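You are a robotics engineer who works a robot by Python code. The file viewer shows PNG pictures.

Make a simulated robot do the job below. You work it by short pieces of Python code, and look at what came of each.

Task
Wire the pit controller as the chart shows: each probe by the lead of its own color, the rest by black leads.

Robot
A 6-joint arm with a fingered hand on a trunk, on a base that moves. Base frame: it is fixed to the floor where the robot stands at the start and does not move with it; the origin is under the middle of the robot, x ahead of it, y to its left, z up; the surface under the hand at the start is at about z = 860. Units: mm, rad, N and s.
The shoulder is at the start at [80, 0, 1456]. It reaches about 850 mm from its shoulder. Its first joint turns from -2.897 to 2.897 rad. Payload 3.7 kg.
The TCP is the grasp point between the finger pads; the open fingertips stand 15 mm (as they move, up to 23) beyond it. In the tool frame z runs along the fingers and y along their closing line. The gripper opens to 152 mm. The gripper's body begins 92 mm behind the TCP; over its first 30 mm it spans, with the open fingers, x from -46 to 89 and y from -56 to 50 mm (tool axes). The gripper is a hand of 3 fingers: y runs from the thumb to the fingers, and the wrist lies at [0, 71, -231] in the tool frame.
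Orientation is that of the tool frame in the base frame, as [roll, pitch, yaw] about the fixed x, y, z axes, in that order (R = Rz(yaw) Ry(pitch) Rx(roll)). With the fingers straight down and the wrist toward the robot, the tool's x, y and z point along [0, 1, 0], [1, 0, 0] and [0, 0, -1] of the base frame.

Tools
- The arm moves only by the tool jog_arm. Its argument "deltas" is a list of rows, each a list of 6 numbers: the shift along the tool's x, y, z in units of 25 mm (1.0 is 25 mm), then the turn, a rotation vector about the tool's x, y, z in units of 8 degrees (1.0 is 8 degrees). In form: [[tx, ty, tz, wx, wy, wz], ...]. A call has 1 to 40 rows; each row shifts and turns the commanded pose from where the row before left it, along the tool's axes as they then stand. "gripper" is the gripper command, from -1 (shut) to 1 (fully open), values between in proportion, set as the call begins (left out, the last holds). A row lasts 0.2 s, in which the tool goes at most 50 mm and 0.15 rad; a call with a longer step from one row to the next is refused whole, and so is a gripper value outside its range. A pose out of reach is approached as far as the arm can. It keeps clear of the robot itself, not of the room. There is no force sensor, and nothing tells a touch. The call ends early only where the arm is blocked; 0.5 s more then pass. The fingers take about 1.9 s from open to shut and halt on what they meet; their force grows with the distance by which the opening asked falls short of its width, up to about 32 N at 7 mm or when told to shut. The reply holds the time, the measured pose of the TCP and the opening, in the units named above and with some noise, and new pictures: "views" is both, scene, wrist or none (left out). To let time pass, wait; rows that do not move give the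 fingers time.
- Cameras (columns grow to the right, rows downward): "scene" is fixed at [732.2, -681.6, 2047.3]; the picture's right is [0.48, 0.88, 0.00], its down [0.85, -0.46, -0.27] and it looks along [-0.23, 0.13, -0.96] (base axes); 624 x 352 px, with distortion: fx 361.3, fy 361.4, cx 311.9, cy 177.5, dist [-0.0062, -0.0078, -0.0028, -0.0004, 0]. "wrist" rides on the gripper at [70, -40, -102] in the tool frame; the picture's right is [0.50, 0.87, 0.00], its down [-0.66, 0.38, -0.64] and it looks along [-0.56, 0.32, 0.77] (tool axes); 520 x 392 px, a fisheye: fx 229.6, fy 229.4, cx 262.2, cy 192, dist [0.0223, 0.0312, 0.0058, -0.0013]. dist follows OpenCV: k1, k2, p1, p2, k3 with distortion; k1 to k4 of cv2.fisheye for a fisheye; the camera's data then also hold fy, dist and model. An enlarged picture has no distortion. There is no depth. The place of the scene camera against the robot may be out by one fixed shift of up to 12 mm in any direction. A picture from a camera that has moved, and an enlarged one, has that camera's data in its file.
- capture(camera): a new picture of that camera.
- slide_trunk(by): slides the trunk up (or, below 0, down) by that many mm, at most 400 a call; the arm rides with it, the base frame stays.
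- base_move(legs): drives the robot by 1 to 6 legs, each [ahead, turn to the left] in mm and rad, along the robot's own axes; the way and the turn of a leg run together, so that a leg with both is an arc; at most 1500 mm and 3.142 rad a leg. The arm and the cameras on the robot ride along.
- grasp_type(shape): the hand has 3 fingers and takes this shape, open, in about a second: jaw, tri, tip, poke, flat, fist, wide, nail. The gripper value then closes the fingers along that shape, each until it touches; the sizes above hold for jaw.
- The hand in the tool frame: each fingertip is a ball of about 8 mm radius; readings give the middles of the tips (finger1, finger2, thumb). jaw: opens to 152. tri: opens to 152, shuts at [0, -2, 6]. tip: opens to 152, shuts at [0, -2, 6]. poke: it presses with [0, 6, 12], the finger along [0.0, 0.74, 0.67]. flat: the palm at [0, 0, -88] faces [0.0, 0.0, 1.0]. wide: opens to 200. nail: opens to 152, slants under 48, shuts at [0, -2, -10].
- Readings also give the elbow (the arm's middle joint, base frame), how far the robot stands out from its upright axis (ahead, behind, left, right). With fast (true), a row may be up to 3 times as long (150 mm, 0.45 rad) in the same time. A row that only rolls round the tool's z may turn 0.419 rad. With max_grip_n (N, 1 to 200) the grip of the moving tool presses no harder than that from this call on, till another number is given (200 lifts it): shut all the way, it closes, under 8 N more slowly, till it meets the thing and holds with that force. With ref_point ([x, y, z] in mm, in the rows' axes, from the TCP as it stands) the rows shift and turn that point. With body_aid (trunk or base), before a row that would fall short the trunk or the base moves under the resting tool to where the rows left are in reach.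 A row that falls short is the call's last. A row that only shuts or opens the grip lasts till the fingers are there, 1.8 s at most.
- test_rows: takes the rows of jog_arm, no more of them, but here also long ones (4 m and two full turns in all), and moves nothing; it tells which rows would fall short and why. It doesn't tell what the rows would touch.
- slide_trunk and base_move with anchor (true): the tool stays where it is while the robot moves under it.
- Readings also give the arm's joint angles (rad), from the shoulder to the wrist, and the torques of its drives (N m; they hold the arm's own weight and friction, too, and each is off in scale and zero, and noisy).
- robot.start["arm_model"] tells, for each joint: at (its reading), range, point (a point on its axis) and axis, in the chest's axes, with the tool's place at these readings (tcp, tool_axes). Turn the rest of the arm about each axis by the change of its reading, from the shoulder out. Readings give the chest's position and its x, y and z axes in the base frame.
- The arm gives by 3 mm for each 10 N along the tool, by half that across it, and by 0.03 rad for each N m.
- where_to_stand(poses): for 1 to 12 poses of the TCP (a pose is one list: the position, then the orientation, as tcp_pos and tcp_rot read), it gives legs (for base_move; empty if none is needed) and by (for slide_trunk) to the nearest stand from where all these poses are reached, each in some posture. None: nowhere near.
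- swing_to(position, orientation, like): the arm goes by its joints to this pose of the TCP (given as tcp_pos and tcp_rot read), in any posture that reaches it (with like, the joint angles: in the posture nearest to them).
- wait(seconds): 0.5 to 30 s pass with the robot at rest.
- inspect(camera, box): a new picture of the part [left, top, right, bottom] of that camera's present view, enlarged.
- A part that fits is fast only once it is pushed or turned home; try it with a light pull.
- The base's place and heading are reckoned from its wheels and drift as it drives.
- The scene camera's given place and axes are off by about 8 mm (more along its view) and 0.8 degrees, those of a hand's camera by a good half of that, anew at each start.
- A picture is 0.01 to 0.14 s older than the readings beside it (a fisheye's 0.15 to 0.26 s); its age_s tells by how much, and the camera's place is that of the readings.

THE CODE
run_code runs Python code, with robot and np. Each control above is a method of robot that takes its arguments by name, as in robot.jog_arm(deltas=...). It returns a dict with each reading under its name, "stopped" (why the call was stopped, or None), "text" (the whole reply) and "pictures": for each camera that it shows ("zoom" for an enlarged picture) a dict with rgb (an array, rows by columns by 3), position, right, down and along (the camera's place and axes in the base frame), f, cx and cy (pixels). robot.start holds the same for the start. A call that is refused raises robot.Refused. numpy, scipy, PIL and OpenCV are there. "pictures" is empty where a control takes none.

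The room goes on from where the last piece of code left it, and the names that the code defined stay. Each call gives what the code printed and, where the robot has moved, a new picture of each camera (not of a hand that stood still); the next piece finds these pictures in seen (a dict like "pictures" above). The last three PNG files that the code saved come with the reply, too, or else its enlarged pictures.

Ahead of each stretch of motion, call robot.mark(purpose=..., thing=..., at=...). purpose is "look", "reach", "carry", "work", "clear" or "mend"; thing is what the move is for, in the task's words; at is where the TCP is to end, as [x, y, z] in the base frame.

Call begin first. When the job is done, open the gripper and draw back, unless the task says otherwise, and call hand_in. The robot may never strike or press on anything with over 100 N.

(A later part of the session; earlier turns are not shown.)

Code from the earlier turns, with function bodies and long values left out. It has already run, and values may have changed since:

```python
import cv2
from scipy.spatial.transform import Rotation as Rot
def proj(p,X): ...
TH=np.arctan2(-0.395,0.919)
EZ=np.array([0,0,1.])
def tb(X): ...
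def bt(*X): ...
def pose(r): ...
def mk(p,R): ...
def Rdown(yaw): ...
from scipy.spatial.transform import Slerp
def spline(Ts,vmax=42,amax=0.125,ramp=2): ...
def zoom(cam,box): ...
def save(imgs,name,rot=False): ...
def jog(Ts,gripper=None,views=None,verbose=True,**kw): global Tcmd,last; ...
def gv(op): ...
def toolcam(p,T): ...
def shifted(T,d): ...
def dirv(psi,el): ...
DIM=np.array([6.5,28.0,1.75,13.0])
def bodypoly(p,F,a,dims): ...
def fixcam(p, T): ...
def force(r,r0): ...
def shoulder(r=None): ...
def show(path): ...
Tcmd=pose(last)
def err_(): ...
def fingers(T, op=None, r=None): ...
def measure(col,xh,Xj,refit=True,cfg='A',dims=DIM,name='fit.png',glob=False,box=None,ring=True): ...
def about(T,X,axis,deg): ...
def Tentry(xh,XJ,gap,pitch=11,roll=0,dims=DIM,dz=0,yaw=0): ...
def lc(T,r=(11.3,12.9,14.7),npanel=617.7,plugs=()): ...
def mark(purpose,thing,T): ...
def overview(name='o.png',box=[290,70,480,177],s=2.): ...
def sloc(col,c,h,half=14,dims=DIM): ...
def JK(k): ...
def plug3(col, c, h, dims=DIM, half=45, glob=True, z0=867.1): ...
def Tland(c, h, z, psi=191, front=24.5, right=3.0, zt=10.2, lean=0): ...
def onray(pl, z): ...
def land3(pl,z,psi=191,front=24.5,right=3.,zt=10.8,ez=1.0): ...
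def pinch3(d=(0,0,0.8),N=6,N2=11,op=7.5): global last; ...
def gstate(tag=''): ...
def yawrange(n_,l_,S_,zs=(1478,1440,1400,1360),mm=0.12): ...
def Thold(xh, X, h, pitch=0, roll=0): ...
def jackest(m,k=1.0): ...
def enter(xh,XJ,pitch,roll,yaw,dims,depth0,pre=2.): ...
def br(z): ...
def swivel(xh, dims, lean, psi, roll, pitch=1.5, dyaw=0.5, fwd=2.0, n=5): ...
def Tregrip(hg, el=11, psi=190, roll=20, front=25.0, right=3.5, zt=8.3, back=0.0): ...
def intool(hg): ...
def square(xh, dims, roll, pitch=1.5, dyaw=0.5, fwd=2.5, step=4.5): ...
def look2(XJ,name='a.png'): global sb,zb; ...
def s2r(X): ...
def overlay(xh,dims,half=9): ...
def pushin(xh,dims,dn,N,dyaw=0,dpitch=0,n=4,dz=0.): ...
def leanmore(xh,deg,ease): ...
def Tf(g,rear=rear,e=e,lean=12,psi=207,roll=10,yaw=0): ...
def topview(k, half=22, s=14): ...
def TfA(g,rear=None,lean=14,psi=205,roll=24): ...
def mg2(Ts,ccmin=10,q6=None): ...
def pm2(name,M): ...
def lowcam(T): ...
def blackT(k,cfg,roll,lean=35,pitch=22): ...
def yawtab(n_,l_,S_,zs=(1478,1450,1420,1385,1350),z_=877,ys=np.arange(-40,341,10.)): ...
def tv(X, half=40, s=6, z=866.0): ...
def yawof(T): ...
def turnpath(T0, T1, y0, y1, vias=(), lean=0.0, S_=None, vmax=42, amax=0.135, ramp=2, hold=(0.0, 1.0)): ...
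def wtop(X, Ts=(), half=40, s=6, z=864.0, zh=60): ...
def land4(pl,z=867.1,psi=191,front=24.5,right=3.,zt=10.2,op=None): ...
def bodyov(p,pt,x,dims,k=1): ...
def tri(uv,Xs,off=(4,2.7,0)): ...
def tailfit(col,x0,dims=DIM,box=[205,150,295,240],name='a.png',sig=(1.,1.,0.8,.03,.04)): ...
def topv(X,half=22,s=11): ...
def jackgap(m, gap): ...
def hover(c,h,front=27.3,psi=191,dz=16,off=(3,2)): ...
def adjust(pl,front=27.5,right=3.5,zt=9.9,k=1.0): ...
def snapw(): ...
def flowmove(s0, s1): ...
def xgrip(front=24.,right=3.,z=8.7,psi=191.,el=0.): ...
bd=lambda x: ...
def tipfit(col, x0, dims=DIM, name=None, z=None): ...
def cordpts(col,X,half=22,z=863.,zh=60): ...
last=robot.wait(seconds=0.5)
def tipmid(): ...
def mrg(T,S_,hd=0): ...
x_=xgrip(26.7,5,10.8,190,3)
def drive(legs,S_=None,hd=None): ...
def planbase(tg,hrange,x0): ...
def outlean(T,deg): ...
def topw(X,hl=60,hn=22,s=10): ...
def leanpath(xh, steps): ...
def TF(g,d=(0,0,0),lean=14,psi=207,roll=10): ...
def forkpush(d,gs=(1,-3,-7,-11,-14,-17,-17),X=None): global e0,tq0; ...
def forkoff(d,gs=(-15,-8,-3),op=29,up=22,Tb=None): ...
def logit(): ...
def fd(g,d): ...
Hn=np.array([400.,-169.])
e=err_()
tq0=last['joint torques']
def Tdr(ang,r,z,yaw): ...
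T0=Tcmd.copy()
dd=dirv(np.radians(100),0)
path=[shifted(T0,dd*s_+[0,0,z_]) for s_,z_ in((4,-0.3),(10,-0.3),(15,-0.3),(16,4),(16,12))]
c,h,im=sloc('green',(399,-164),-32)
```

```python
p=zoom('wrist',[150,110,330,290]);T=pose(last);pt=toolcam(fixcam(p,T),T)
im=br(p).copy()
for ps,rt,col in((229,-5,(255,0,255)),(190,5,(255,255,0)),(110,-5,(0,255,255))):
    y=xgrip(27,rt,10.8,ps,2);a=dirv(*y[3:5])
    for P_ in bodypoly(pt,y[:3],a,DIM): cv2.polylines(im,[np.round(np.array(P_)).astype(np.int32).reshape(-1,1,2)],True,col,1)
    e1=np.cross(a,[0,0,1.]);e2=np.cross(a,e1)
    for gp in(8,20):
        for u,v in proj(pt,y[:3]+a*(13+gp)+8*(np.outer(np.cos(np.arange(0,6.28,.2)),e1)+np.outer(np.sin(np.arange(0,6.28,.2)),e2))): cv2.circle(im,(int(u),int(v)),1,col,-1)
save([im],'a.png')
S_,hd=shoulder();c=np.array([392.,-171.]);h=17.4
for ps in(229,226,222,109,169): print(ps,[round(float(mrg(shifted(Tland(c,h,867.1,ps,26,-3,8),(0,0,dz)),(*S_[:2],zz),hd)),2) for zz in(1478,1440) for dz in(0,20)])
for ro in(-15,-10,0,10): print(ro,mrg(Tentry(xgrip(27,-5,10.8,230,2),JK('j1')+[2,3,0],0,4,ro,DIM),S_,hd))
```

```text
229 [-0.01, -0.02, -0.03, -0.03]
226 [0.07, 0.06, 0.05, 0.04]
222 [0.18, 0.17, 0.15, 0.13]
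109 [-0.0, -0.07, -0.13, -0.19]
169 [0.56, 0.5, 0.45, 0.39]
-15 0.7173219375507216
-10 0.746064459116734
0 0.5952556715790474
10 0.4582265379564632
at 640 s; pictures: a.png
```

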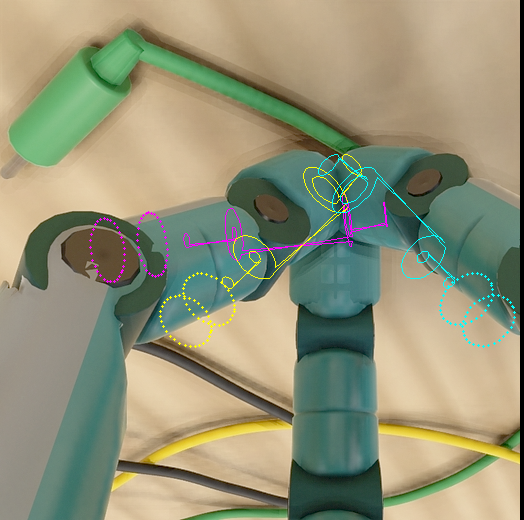

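```python
pl=plug3('green',c,h,z0=867.1,glob=True,half=40);i0=pl['im']
c=onray(pl,867.1);h=pl['h'];print(c,h);PS=226
Th=shifted(Tland(c,h,867.1,PS,26,-3,10),np.array([0,0,15])-err_())
mark('reach','green lead, right plug',shifted(Th,(0,0,-15)))
path=spline([Tcmd,shifted(Tcmd,(12,-16,6)),Th],vmax=20,amax=0.12,ramp=1);assert show(path)
jog(path,gripper=gv(29))
pl=plug3('green',c,h,z0=867.1,glob=False)
Tl=Tland(onray(pl,867.1),pl['h'],867.1,PS,26.5,-3,9.5)
save([i0,pl['im'],wtop(pl['c']-[10,0],[(Tl,22.5),(Tl,13)],45,6,z=863,zh=80)],'a.png')
```

```text
green (392.8,-169.0,868.9) h 17.4 | in tool: front 47.8 right 53.8 z 19.9 psi 199.3 (48, 0.2)
[ 394.  -168.4] 17.44951694558541
rows 6 margin 0.09 at 5 chart 90 probes 259 wall 469 jump 0.19 q end [-0.45, -0.18, -0.0, 1.83, -0.15, -0.97, -2.92]
stopped None | tcp(t) [ 384.7 -174.7  890.6] err(t) [ 0.5 -2.1 -2.4] roterr deg [ 1.3  0.4 -0.2] open 29.1 t 642.3
green (393.3,-167.8,865.5) h 17.2 | in tool: front 24.2 right -3.5 z 25.1 psi 226.1 (28, 0.02)
at 642 s; pictures: scene, wrist, a.png
```

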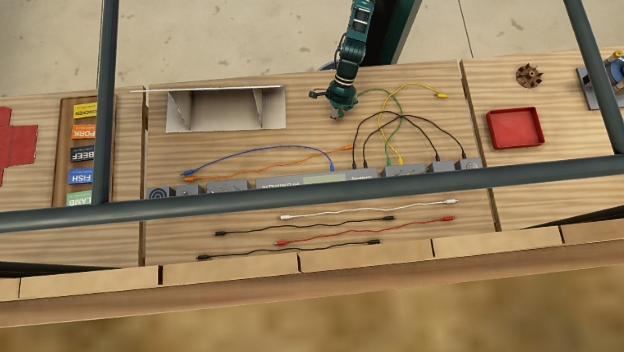

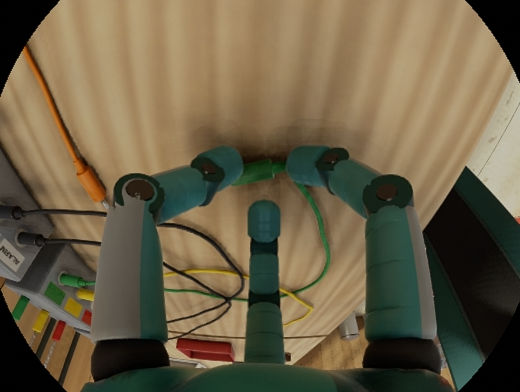

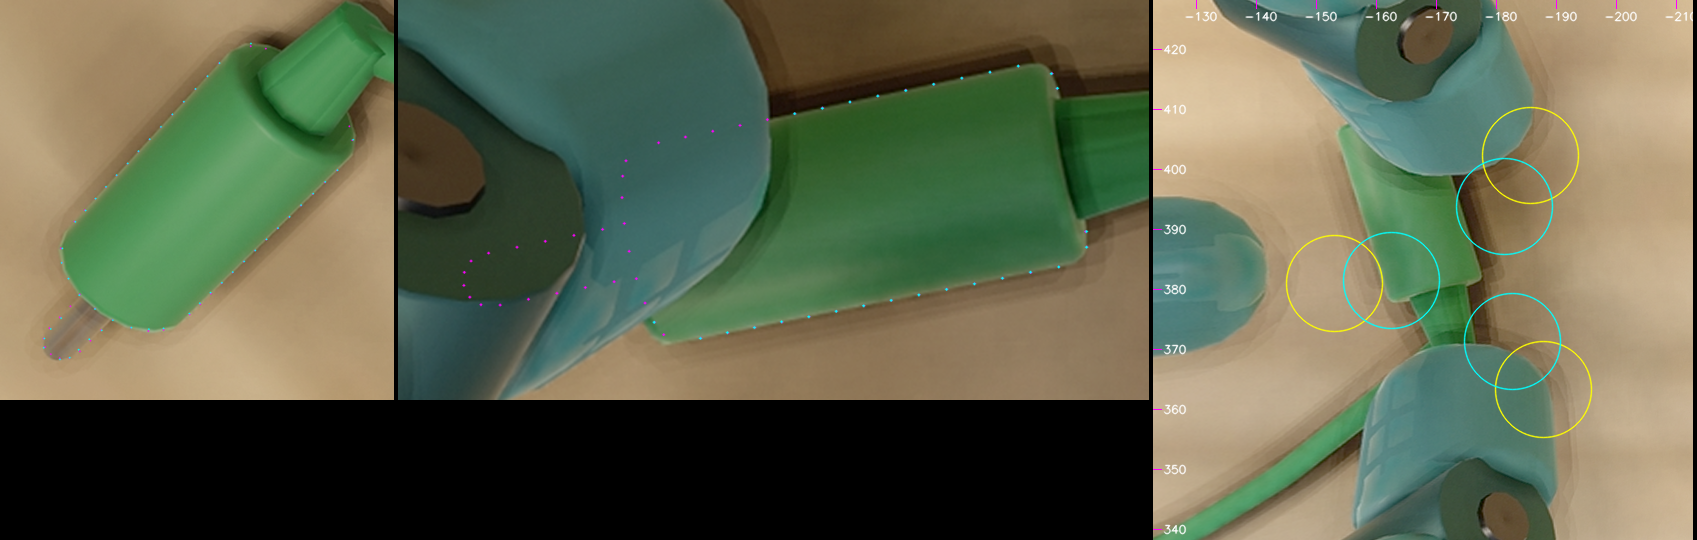

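```python
tq0=last['joint torques'];e0=err_()
land4(pl,z=866.3,psi=227.3,front=26.0,right=-3.2,zt=7.9);print(force(last,tq0),err_()-e0)
pl=plug3('green',onray(pl,866.3),pl['h'],z0=866.5,glob=False);save([pl['im']],'a.png')
```

```text
rows 3 margin 0.08 at 0 chart 94 probes 260 wall 472 jump 0.02 q end [-0.46, -0.19, -0.0, 1.78, -0.16, -0.89, -2.92]
stopped None | tcp(t) [ 381.5 -173.2  876.2] err(t) [-0.7 -0.4 -0.4] roterr deg [ 1.1  0.2 -0. ] open 29.2 t 643.2
[ 1.9 -0.8 -7.8] [-1.3  1.7  2. ]
green (393.5,-166.9,866.4) h 17.4 | in tool: front 27.3 right -2.5 z 9.8 psi 227.3 (33, 0.08)
at 643 s; pictures: scene, wrist, a.png
```

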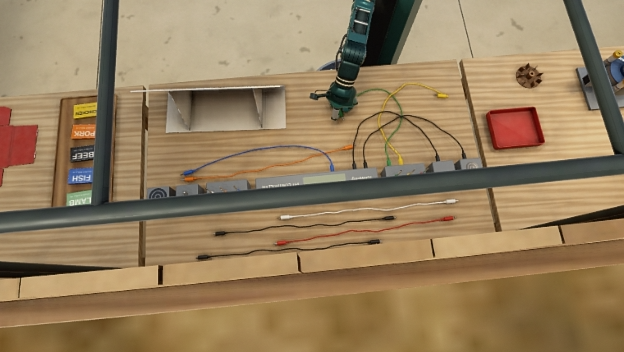

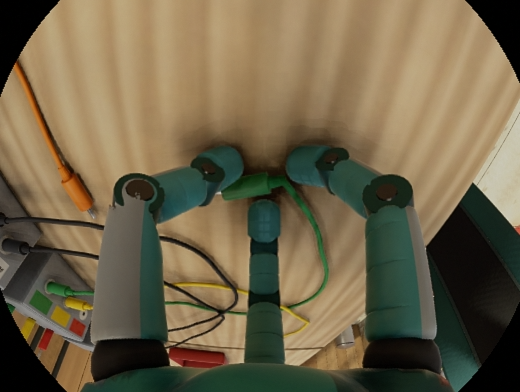

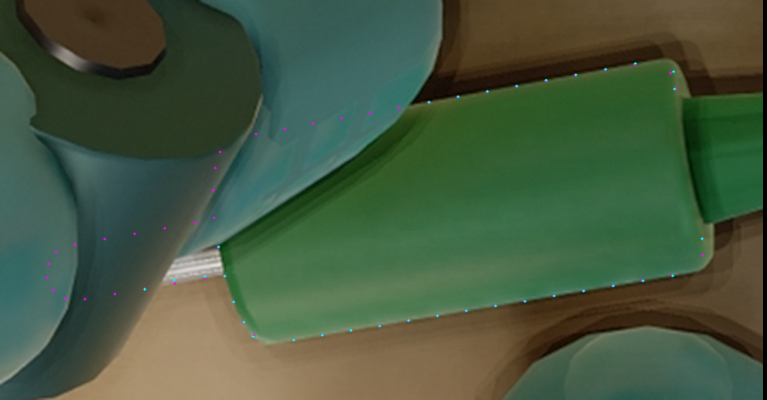

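```python
a_=dirv(np.radians(pl['h']),0);l_=np.array([-a_[1],a_[0],0])
pinch3(d=a_*1.4-l_*1.2+[0,0,0.7],N=6,op=7.5);i1=zoom('wrist',[205,150,295,240])['rgb']
XJ=JK('j1')+[1.8,2.6,0.3];print(XJ)
mark('carry','green lead, right plug',Tentry(xgrip(27,-5,10.8,230,2),XJ,0,4,-10,DIM))
path=[shifted(Tcmd,(0,0,z)) for z in(2,5,11,18)];show(path)
jog(path,gripper=gv(7.5),max_grip_n=7);gstate()
save([br(i1),br(zoom('wrist',[205,150,295,240])),tv((395,-170),30,8.6,z=885)],'b.png')
xh=tipfit('green',xgrip(26.5,-4,10.5,229,2),DIM,name='a.png')
```

```text
light 18.0 [[9.1, 5.1, 3.7], [-14.7, 7.9, 5.7], [-0.7, -14.2, 5.1]] [10.4 16.7 14.2] 874.7
[ 623.6 -181.7  900.1]
rows 4 margin 0.07 at 3 chart 92 probes 259 wall 470 jump 0.03 q end [-0.46, -0.19, -0.0, 1.85, -0.16, -0.96, -2.93]
stopped None | tcp(t) [ 382.9 -174.8  891.5] err(t) [-1.1 -1.2 -3.8] roterr deg [ 1.1  0.2 -0.1] open 15.1 t 645.1
 open 15.1 tips [[8.8, 5.4, 3.4], [-12.7, 7.4, 5.7], [0.0, -11.0, 4.0]] d23 22.4 z 891.5 err -3.8
front 26.1 right -1.9 z 10.4 psi 227.4 el 1.5 (6, 0.24) tip [-27.9 -27.5  10.8]
at 645 s; pictures: scene, wrist, b.png, a.png
```

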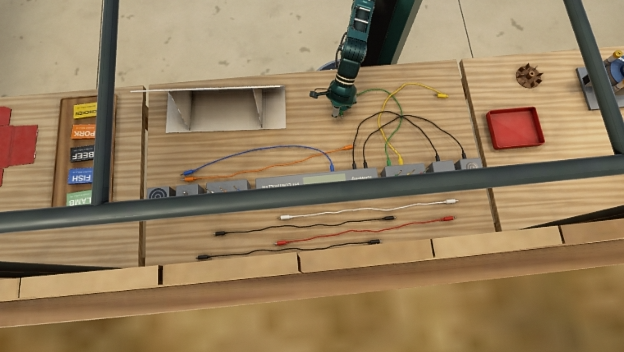

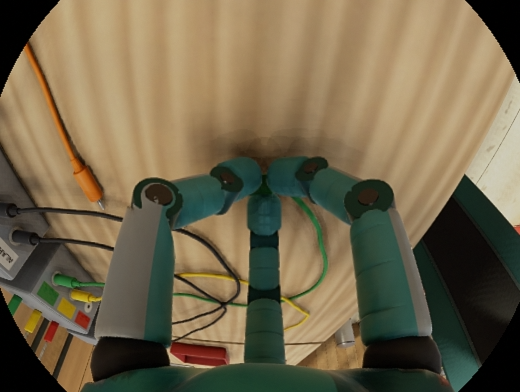

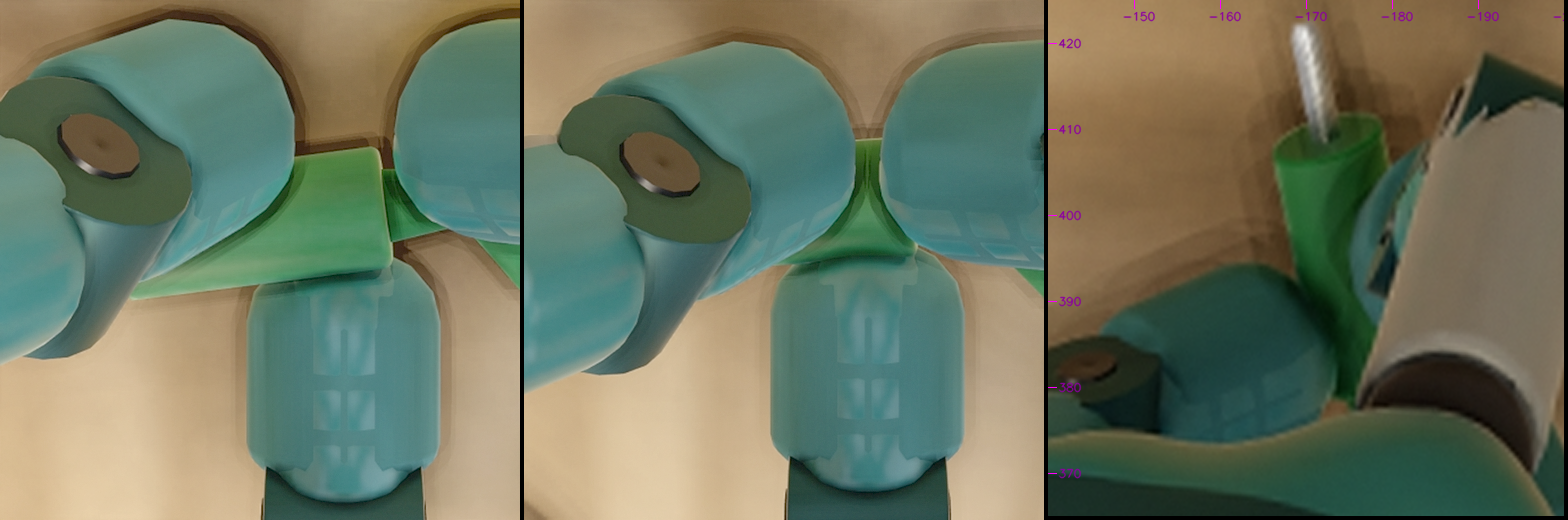

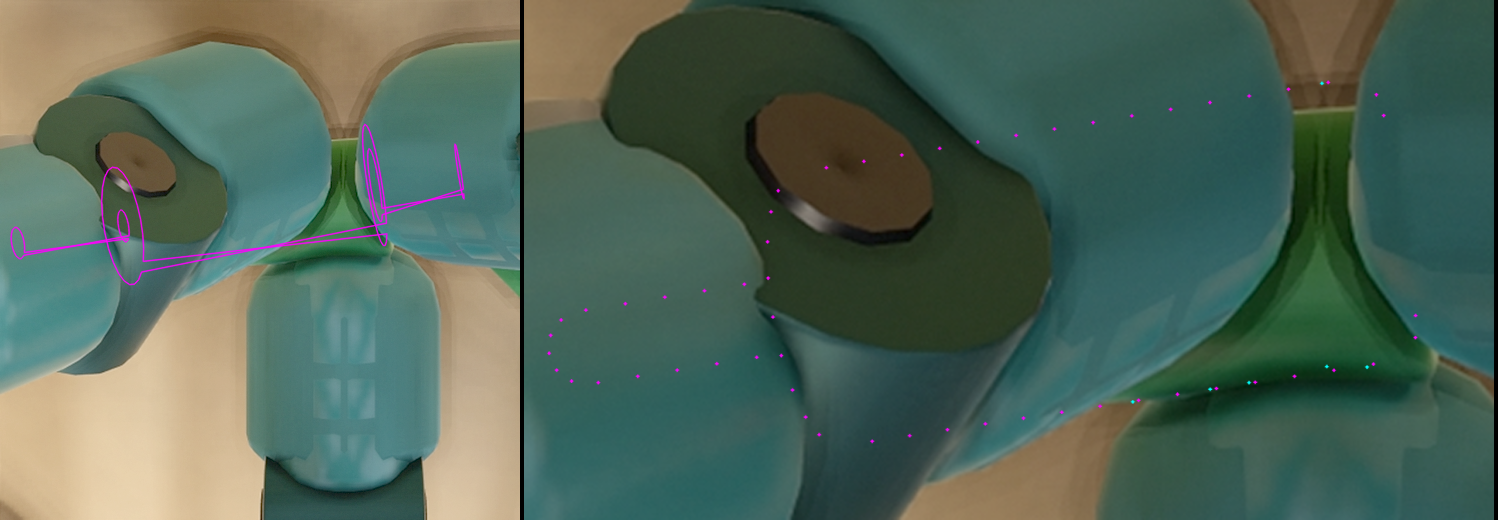

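```python
xh=xgrip(27,-4.8,10.8,231.5,2.5);RO=-8
Tp=shifted(Tentry(xh,XJ,11,3.5,RO,DIM,yaw=1.0),(0.5,1.5,4))
path=spline([Tcmd,mk(bt(450,-178,912),Slerp([0,1],Rot.from_matrix([Tcmd[:3,:3],Tp[:3,:3]]))(0.5).as_matrix()),shifted(Tp,(-30,0,3)),shifted(Tp,(-8,0,0.3)),Tp],vmax=28,amax=0.12,ramp=2);assert show(path)
print(np.array([lc(shifted(T,(0,0,-3.5)),r=(10.4,14.7,11.5),npanel=XJ[0],plugs=(-144.5,-218.7)) for T in path]).min(0))
jog(path);gstate()
im=topw(np.array([597.,-165,901.8]),hl=75,s=10);save([br(im)],'a.png')
save([br(zoom('wrist',[60,100,360,330])),br(zoom('wrist',[235,160,285,210]))],'b.png')
```

```text
rows 9 margin 0.10 at 0 chart 94 probes 118 wall 293 jump 0.12 q end [-0.64, 0.32, 0.0, 1.24, -0.59, -0.88, -2.38]
[12.7 20.2 13.5 14.9]
stopped None | tcp(t) [ 571.1 -186.   907.8] err(t) [-1.2 -1.3 -4.1] roterr deg [ 1.3  0.5 -0. ] open 10.5 t 647.4
 open 10.5 tips [[9.8, 5.7, 5.1], [-9.8, 6.5, 4.9], [0.3, -11.8, 4.9]] d23 20.9 z 907.8 err -4.1
at 647 s; pictures: scene, wrist, a.png, b.png
```

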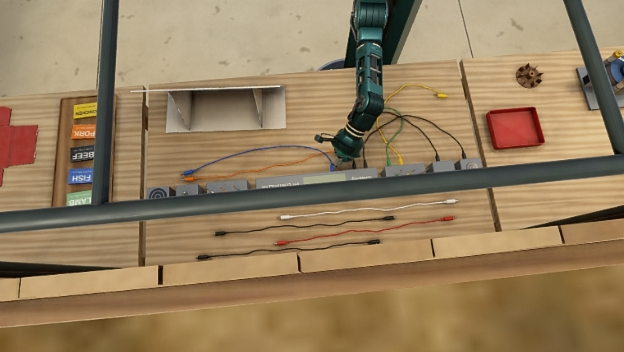

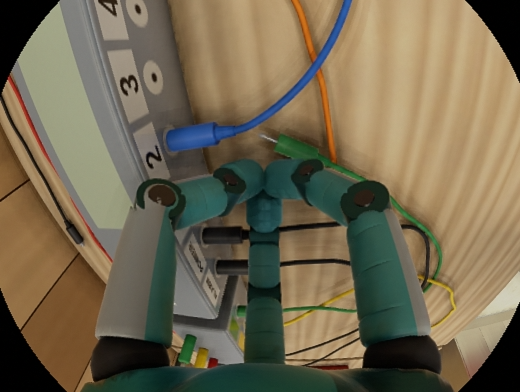

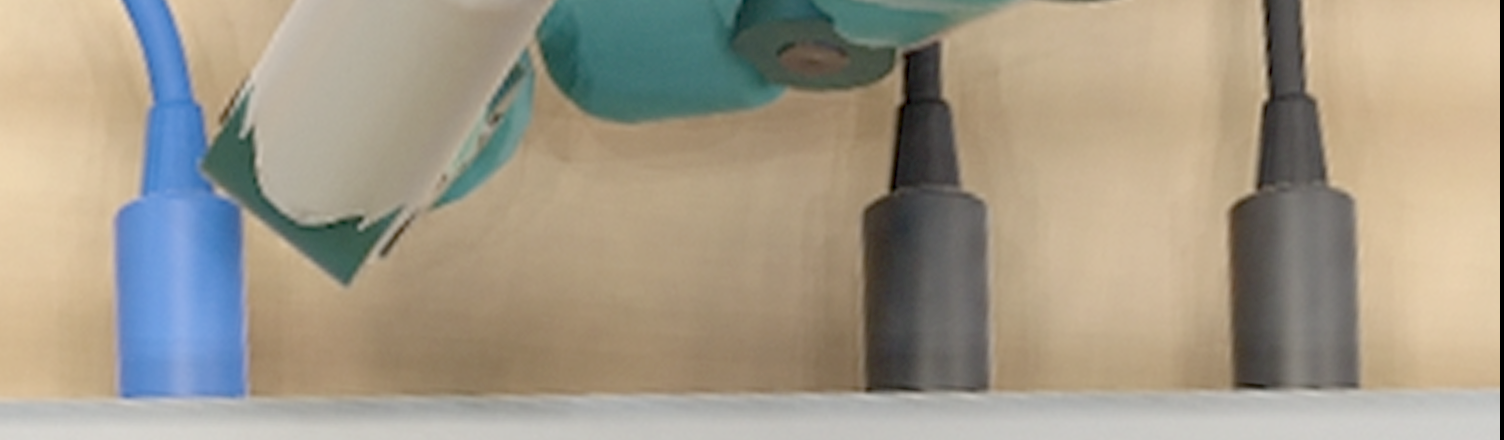

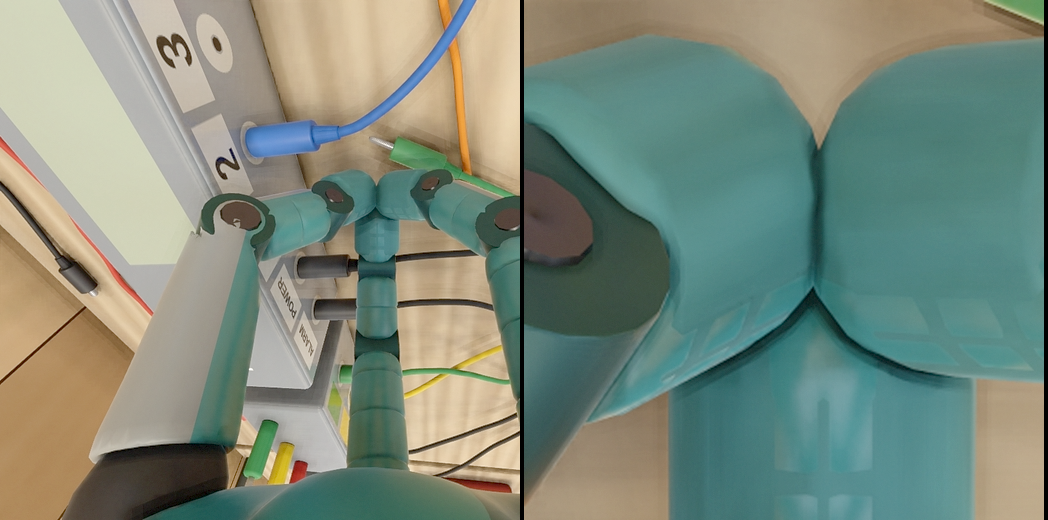

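```python
im=wtop((545,-180),[],70,4.2,z=866,zh=110)
pl=plug3('green',(560,-183),-22,z0=867.1,glob=True,half=35)
save([im,pl['im']],'a.png')
for h_ in(pl['h'],):
    Tl=Tland(onray(pl,867.1),h_,867.1,191,26.3,3.2,7.9)
    print(tb(Tl[:3,3]),mrg(Tl,*shoulder()),lc(Tl,r=(22.5,22.5,22.5),npanel=623.6,plugs=(-144.5,-218.7)),lc(Tl,r=(19,19,19),npanel=623.6,plugs=(-144.5,-218.7)))
    print(fingers(Tl,r=[22.5]*3)[0][::4].round(0))
```

```text
green (553.3,-192.7,868.8) h -27.4 | in tool: front -4.2 right 11.8 z 39.5 psi 260.1 (45, 0.22)
[ 543.8 -183.4  875. ] 0.099387629966291 [11.8  0.8 11.5 29.3] [14.2  0.8 12.6 29.3]
[[ 528. -167.  869.]
 [ 525. -163.  879.]
 [ 521. -159.  889.]
 [ 513. -151.  904.]
 [ 506. -143.  918.]
 [ 510. -148.  940.]
 [ 566. -178.  869.]
 [ 571. -177.  879.]
 [ 576. -176.  889.]
 [ 587. -173.  904.]
 [ 598. -170.  918.]
 [ 592. -172.  940.]
 [ 537. -205.  869.]
 [ 536. -210.  879.]
 [ 534. -215.  889.]
 [ 531. -226.  904.]
 [ 528. -237.  918.]
 [ 530. -231.  940.]]
at 647 s; pictures: a.png
```

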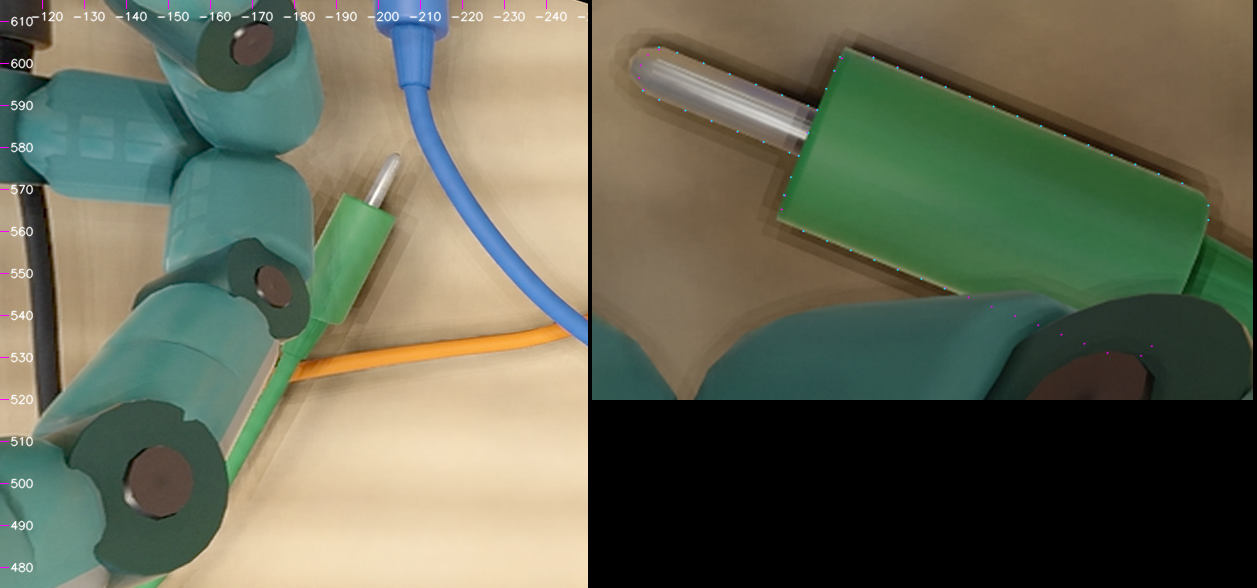

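```python
p=robot.capture(camera='wrist')['pictures']['wrist']
save([wtop((470,-100),[],150,2.2,z=863,zh=195),tv((470,-40),200,1.65)],'a.png')
overview('o.png')
```

```text
at 647 s; pictures: a.png, o.png
```

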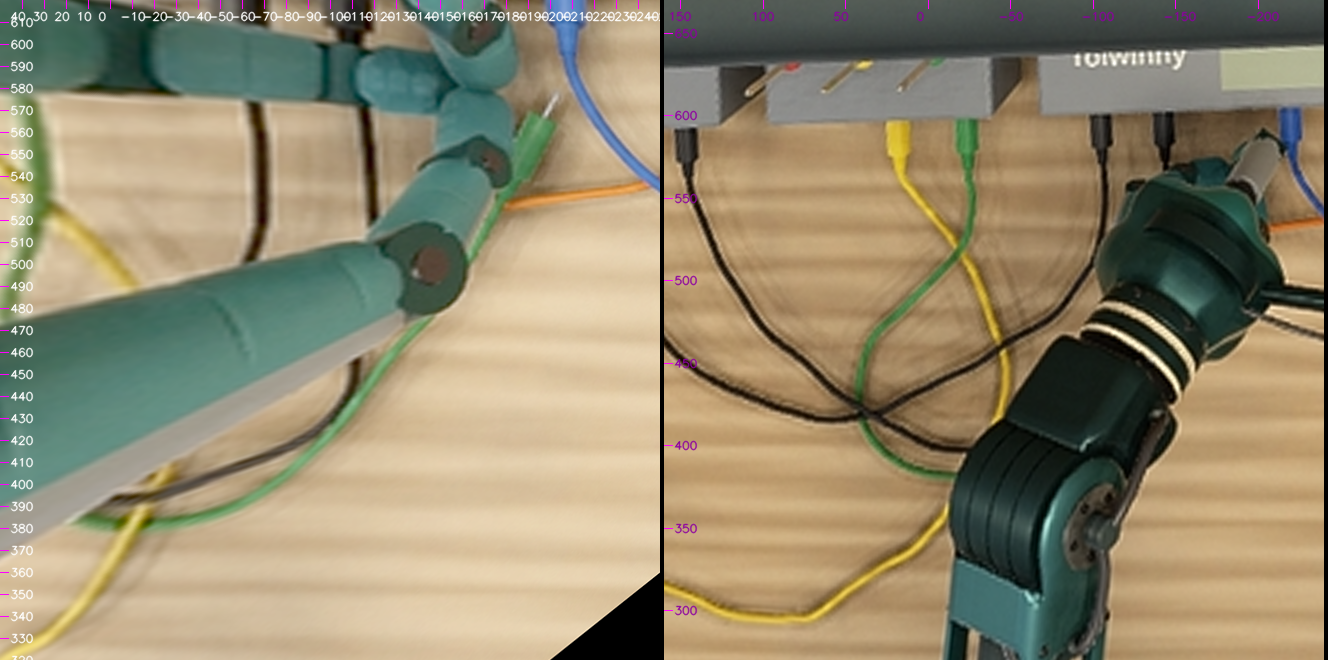

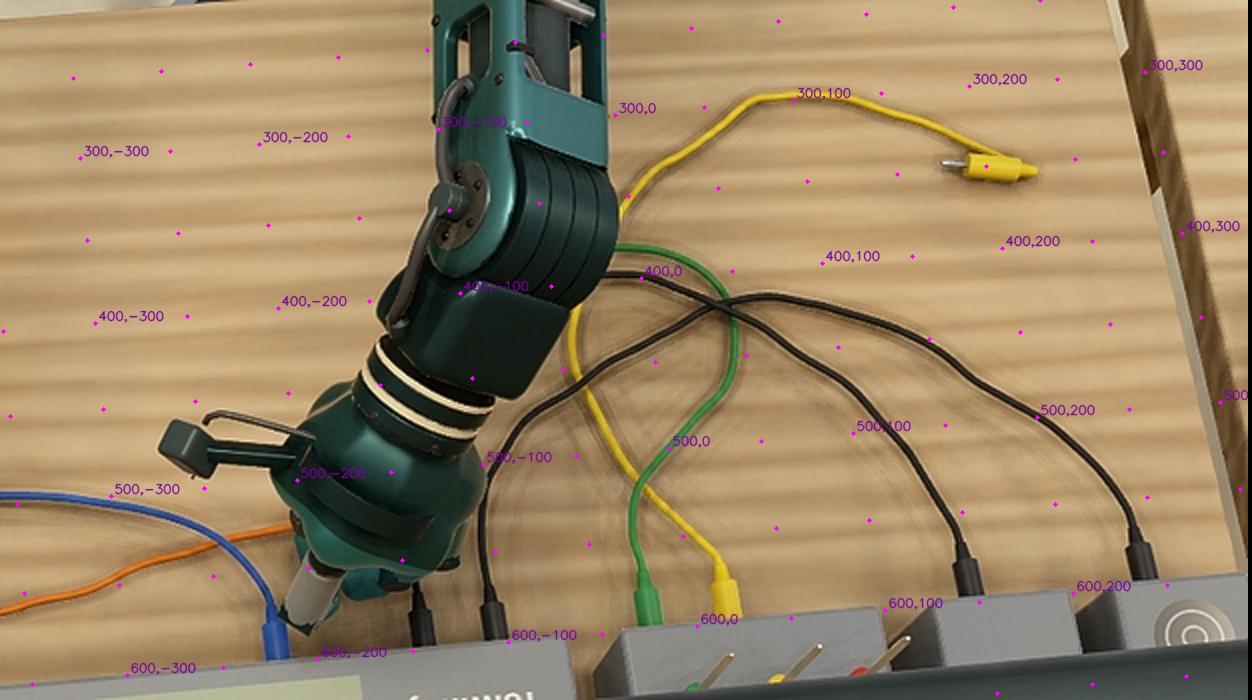

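```python
Th=shifted(mk(bt(472,-146,890),Rdown(TH+np.radians(194))),(1,1.5,3))
mark('mend','green lead, fallen plug',shifted(Th,(0,0,-14)))
path=spline([Tcmd,shifted(Tcmd,(-30,5,4)),shifted(Th,(8,-3,6)),Th],vmax=26,ramp=1);assert show(path)
jog(path,gripper=gv(10))
P,hc=cordpts('green',(472,-145),half=22)
nrm=dirv(np.radians(hc-90),0)[:2]
save([wtop((480,-145),[(mk(bt(np.r_[P-2*nrm,876]),Tcmd[:3,:3]),8.2)],50,5.5,z=863,zh=90),tv((490,-160),60,4.5)],'a.png')
```

```text
rows 9 margin 0.57 at 7 chart 142 probes 124 wall 304 jump 0.11 q end [-0.73, 0.2, 0.0, 1.4, -0.68, -1.44, -1.78]
stopped None | tcp(t) [ 471.2 -146.6  891.2] err(t) [-1.8 -2.1 -1.8] roterr deg [ 1.1  0.5 -0.2] open 10.4 t 649.7
cord at [ 474. -146.] dir 64 1145
at 650 s; pictures: scene, wrist, a.png
```

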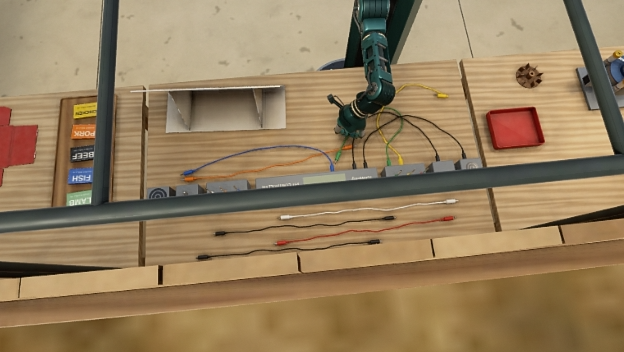

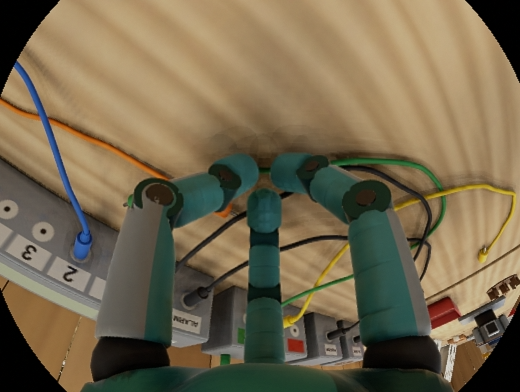

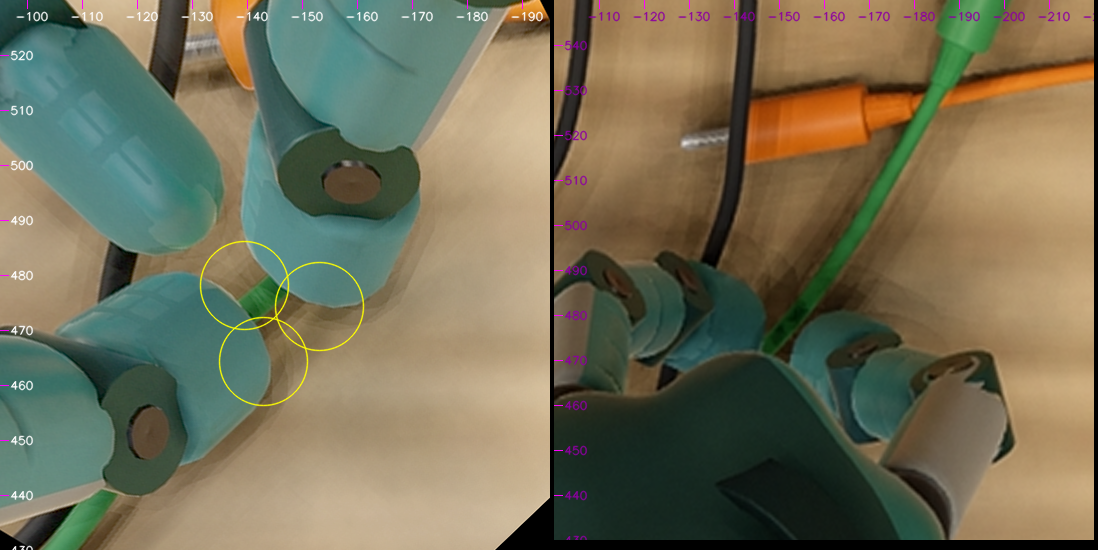

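```python
c=np.array([554.,-191.5]);h=-27.4
Th=shifted(Tland(c,h,867.1,191,22,3,10),np.array([0,0,14])-err_())
mark('mend','green lead, fallen plug',shifted(Th,(0,0,-16)))
path=spline([Tcmd,shifted(Tcmd,(25,-18,7)),shifted(Th,(-12,4,4)),Th],vmax=24,ramp=1);assert show(path)
jog(path,gripper=gv(23))
pl=plug3('green',c,h,z0=867.1,glob=True)
Tl=Tland(onray(pl,866.6),pl['h'],866.6,191,21.5,3.2,8);Tl2=Tland(onray(pl,866.6),pl['h'],866.6,191,24.5,3.2,8)
save([pl['im'],wtop(pl['c']-[12,-3],[(Tl,19.2),(Tl2,19.2)],40,7,z=864,zh=80)],'a.png')
```

```text
rows 8 margin 0.22 at 7 chart 140 probes 103 wall 283 jump 0.18 q end [-0.65, 0.67, 0.0, 0.61, -0.68, -1.48, -1.23]
stopped None | tcp(t) [ 548.9 -185.6  888.7] err(t) [-1.2 -2.6 -4.2] roterr deg [ 1.3  0.2 -0.2] open 23.3 t 651.9
green (552.6,-195.1,867.2) h -28.7 | in tool: front 22.1 right 6.9 z 21.1 psi 192.1 (30, 0.56)
at 652 s; pictures: scene, wrist, a.png
```

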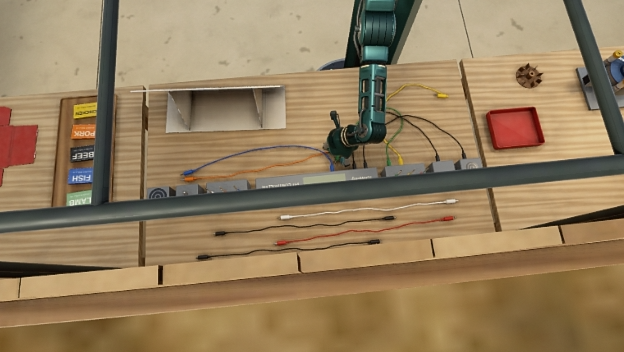

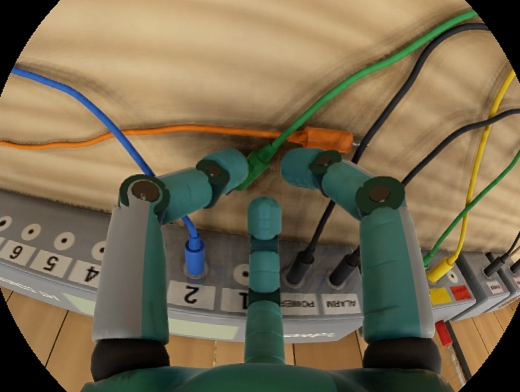

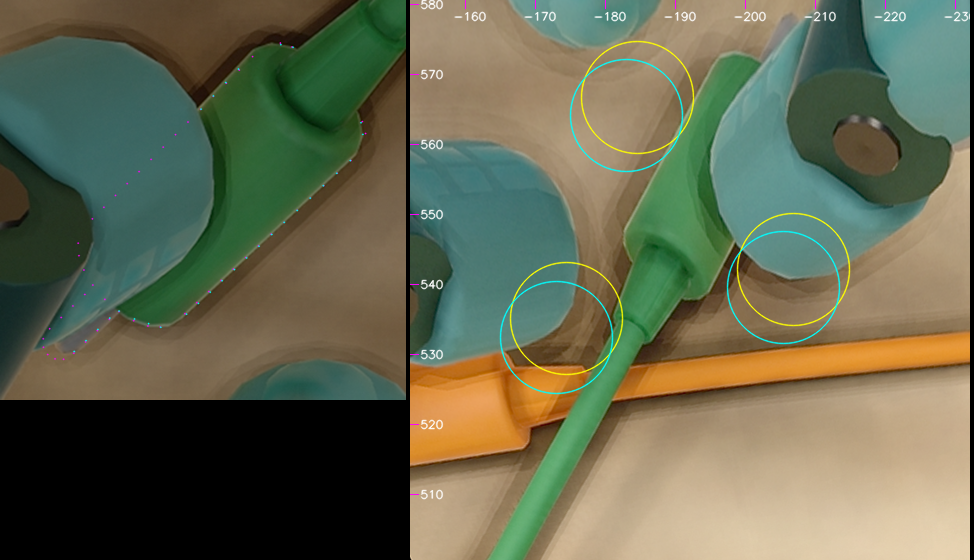

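```python
tq0=last['joint torques'];e0=err_()
land4(pl,z=866.4,psi=191,front=25.3,right=3.3,zt=7.9);print(force(last,tq0),err_()-e0)
pl=plug3('green',onray(pl,866.4),pl['h'],z0=866.5,glob=True);save([pl['im'],br(zoom('wrist',[205,130,305,230]))],'a.png')
```

```text
rows 3 margin 0.07 at 2 chart 173 probes 94 wall 287 jump 0.07 q end [-0.66, 0.71, 0.0, 0.46, -0.71, -1.41, -1.13]
stopped None | tcp(t) [ 545.3 -185.6  875.5] err(t) [-0.7 -1.6 -3. ] roterr deg [ 1.2  0.4 -0.1] open 23.5 t 652.6
[-0.2 -1.1 -3.9] [0.5 1.  1.2]
green (550.3,-194.0,866.7) h -25.8 | in tool: front 22.1 right 5.3 z 8.7 psi 188.1 (36, 0.21)
at 653 s; pictures: scene, wrist, a.png
```

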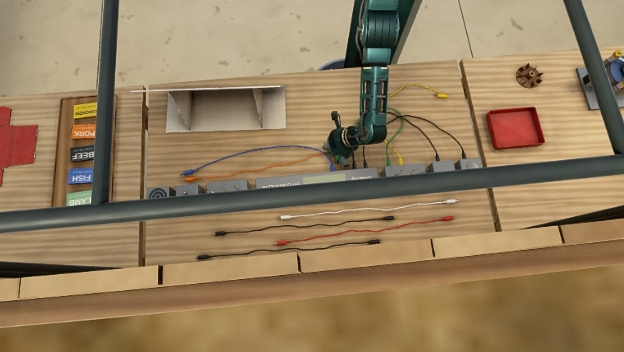

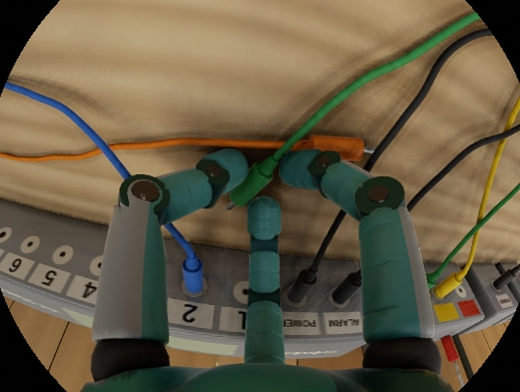

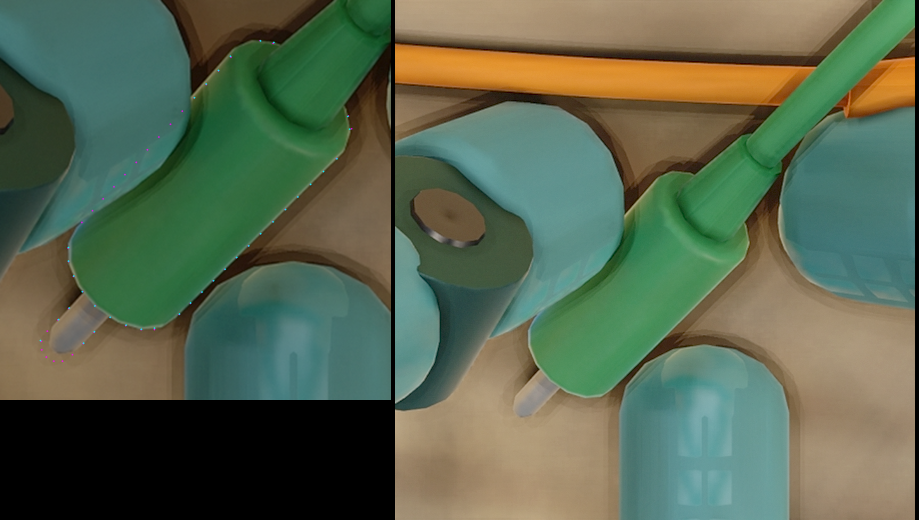

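```python
dd=adjust(pl,front=25.8,right=3.6,zt=8.7)
jog([shifted(Tcmd,dd*0.5+[0,0,0.6]),shifted(Tcmd,dd*1.1+[0,0,-0.1])]);print(force(last,tq0))
pl=plug3('green',onray(pl,866.4),pl['h'],z0=866.5,glob=True);save([pl['im'],br(zoom('wrist',[205,130,305,230]))],'a.png')
```

```text
adjust [-4.1  0.1 -0. ]
stopped None | tcp(t) [ 542.8 -184.5  875.5] err(t) [ 1.2 -0.5 -2.8] roterr deg [ 1.2  0.4 -0.1] open 23.4 t 653.7
[-1.2  0.1 -4. ]
green (549.3,-193.0,866.6) h -24.2 | in tool: front 23.5 right 5.1 z 8.8 psi 186.5 (32, 0.27)
at 654 s; pictures: scene, wrist, a.png
```

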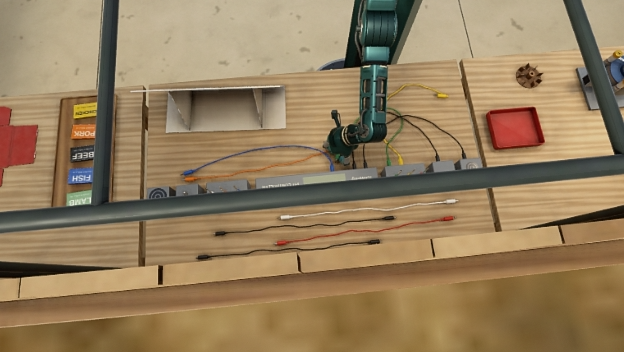

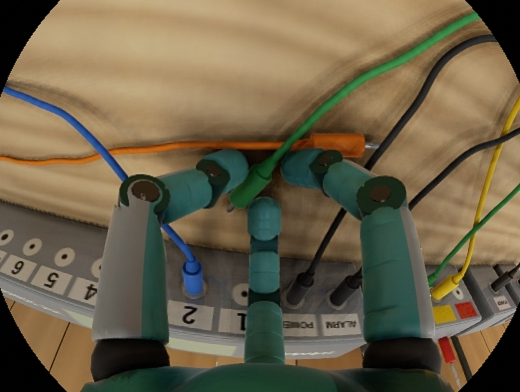

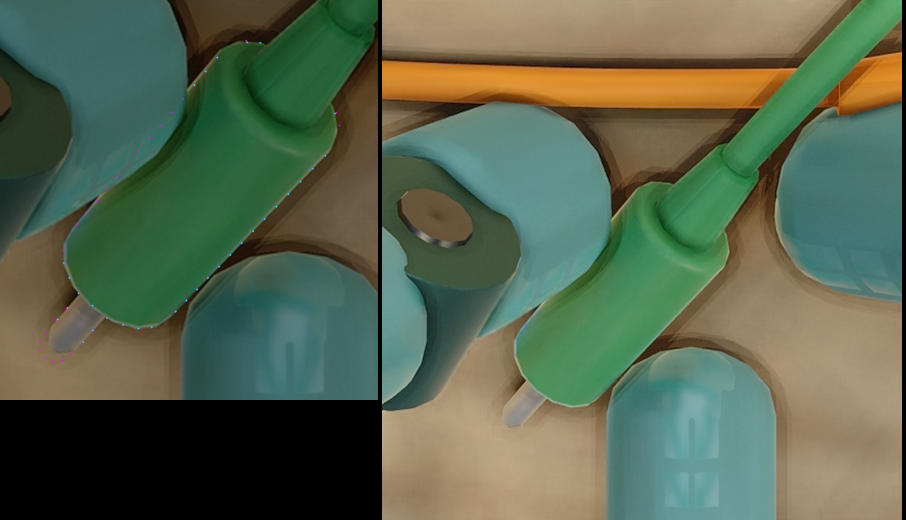

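```python
a_=dirv(np.radians(pl['h']),0);l_=np.array([-a_[1],a_[0],0])
Tq=shifted(about(Tcmd,tb(Tcmd[:3,3]),EZ,3),-a_*1.5-l_*1.2)
jog([Tq,Tq.copy(),Tq.copy(),Tq.copy()],gripper=gv(7.5),max_grip_n=6,verbose=False);gstate();i1=zoom('wrist',[205,150,295,240])['rgb']
mark('carry','green lead, right plug',Tentry(x_,XJ,0,4,10,DIM))
path=[shifted(Tcmd,(0,0,z)) for z in(2,5,11,18)];show(path)
jog(path,gripper=gv(7.5),max_grip_n=7);gstate()
save([br(i1),br(zoom('wrist',[205,150,295,240]))],'b.png')
xh=tipfit('green',xgrip(25,4.6,10.5,189.5,2),DIM,name='a.png')
```

```text
open 12.9 tips [[11.4, 5.3, 5.1], [-11.7, 6.0, 6.0], [0.3, -16.2, 7.4]] d23 25.3 z 875.8 err -2.5
rows 4 margin 0.26 at 0 chart 164 probes 101 wall 297 jump 0.06 q end [-0.66, 0.58, 0.0, 0.79, -0.71, -1.53, -1.3]
stopped None | tcp(t) [ 540.5 -185.9  892.6] err(t) [ 0.8 -1.4 -3.7] roterr deg [ 1.1  0.3 -0.1] open 12.6 t 656.5
 open 12.6 tips [[9.5, 6.3, 5.6], [-10.1, 5.6, 5.1], [0.7, -17.4, 6.9]] d23 25.5 z 892.6 err -3.7
front 23.8 right 5.3 z 9.9 psi 188.0 el 3.6 (24, 0.26) tip [-35.6 -10.4  10.8]
at 657 s; pictures: scene, wrist, b.png, a.png
```

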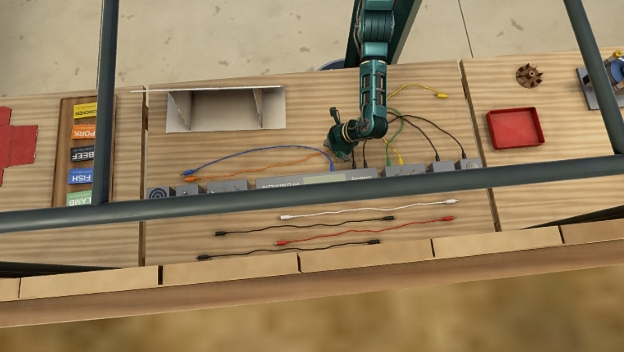

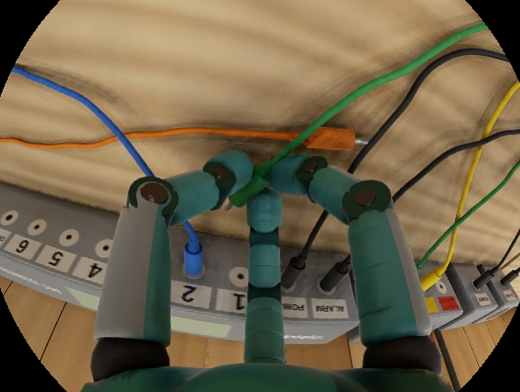

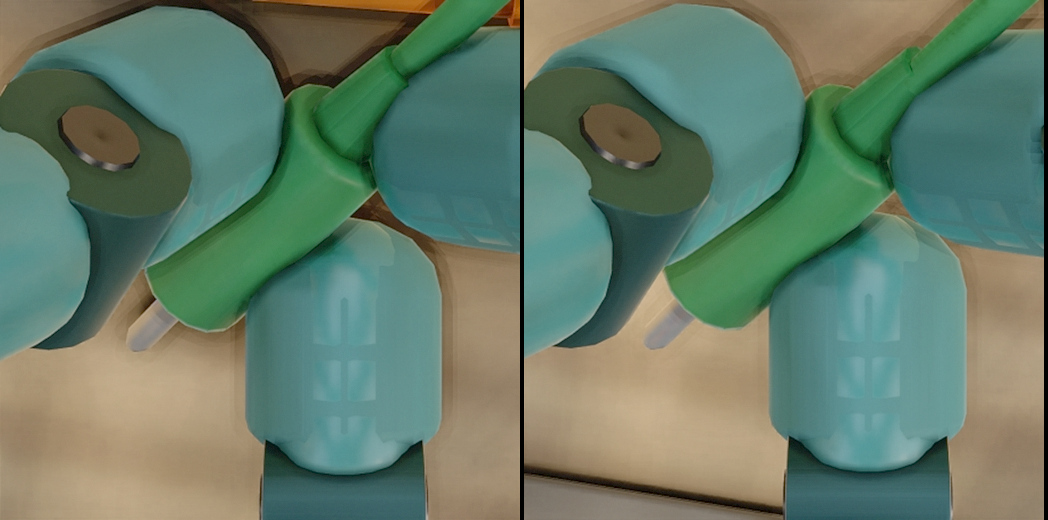

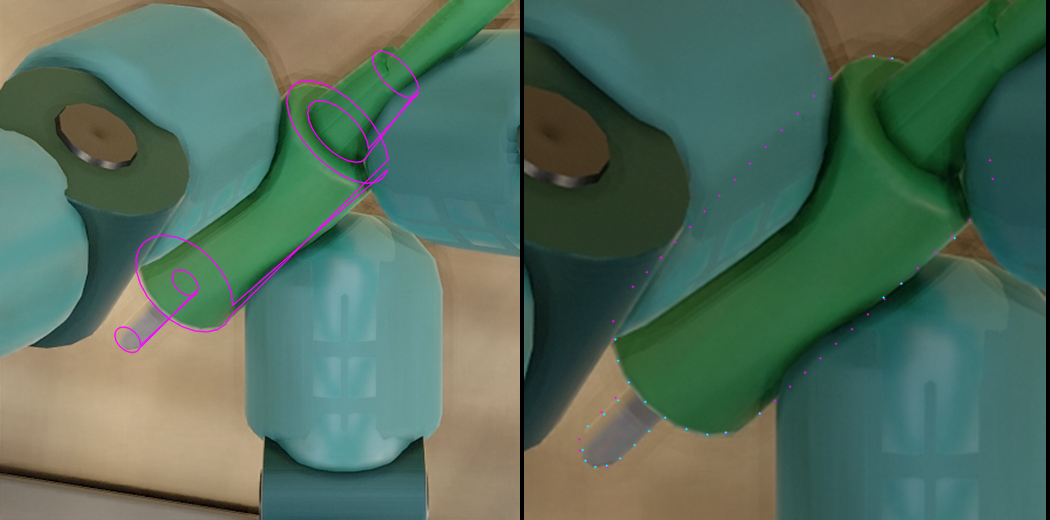

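```python
RO=12
Tp=shifted(Tentry(xh,XJ,8,3.5,RO,DIM,yaw=1.0),(1,1.5,4.5))
path=spline([Tcmd,mk(bt(553,-183,907),Slerp([0,1],Rot.from_matrix([Tcmd[:3,:3],Tp[:3,:3]]))(0.6).as_matrix()),shifted(Tp,(-7,0,0.3)),Tp],vmax=14,amax=0.11,ramp=2);assert show(path)
RR=(11.4,11.6,17)
print(np.array([lc(shifted(T,(0,-1.5,-4)),r=RR,npanel=XJ[0],plugs=(-144.5,-218.7)) for T in path]).min(0),lc(Tentry(xh,XJ,-3,3.5,RO,DIM,yaw=1.0),r=RR,npanel=XJ[0],plugs=(-144.5,-218.7)))
jog(path);gstate()
xh=tipfit('green',xh,DIM)
m=measure('green',xh,XJ,refit=False,dims=DIM,box=[185,160,275,250],name='a.png')
im=topw(np.array([597.,-165,901.8]),hl=75,s=10).copy()
for x in(555,): cv2.line(im,(x,400),(x,440),(255,0,255),1)
save([br(im)],'b.png')
```

```text
rows 7 margin 0.46 at 0 chart 144 probes 116 wall 289 jump 0.11 q end [-0.55, 0.5, 0.0, 1.02, -0.46, -1.25, -1.75]
[ 8.5 19.5 12.7  5.5] [-0.8 29.8 11.8  0.6]
stopped None | tcp(t) [ 578.5 -178.9  908. ] err(t) [-0.3 -2.  -3.6] roterr deg [ 1.2  0.6 -0.1] open 12.6 t 658.2
 open 12.6 tips [[9.5, 6.3, 5.6], [-10.1, 5.6, 5.1], [0.7, -17.4, 6.9]] d23 25.5 z 908.0 err -3.6
front 23.5 right 5.6 z 9.3 psi 188.0 el 4.3 (21, 0.14) tip [-35.3 -10.6  10.3]
front [-22.5  -8.8   9.3] psi 188.0 el 4.3 tip [-35.3 -10.6  10.3] (22, 0.25)
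jack [ 621.1 -185.3  903. ] (35, 30, 0.28) tip-jack [-5.2  2.8 -2.1] plug yaw 0.3 pitch 2.4
at 658 s; pictures: scene, wrist, a.png, b.png
```

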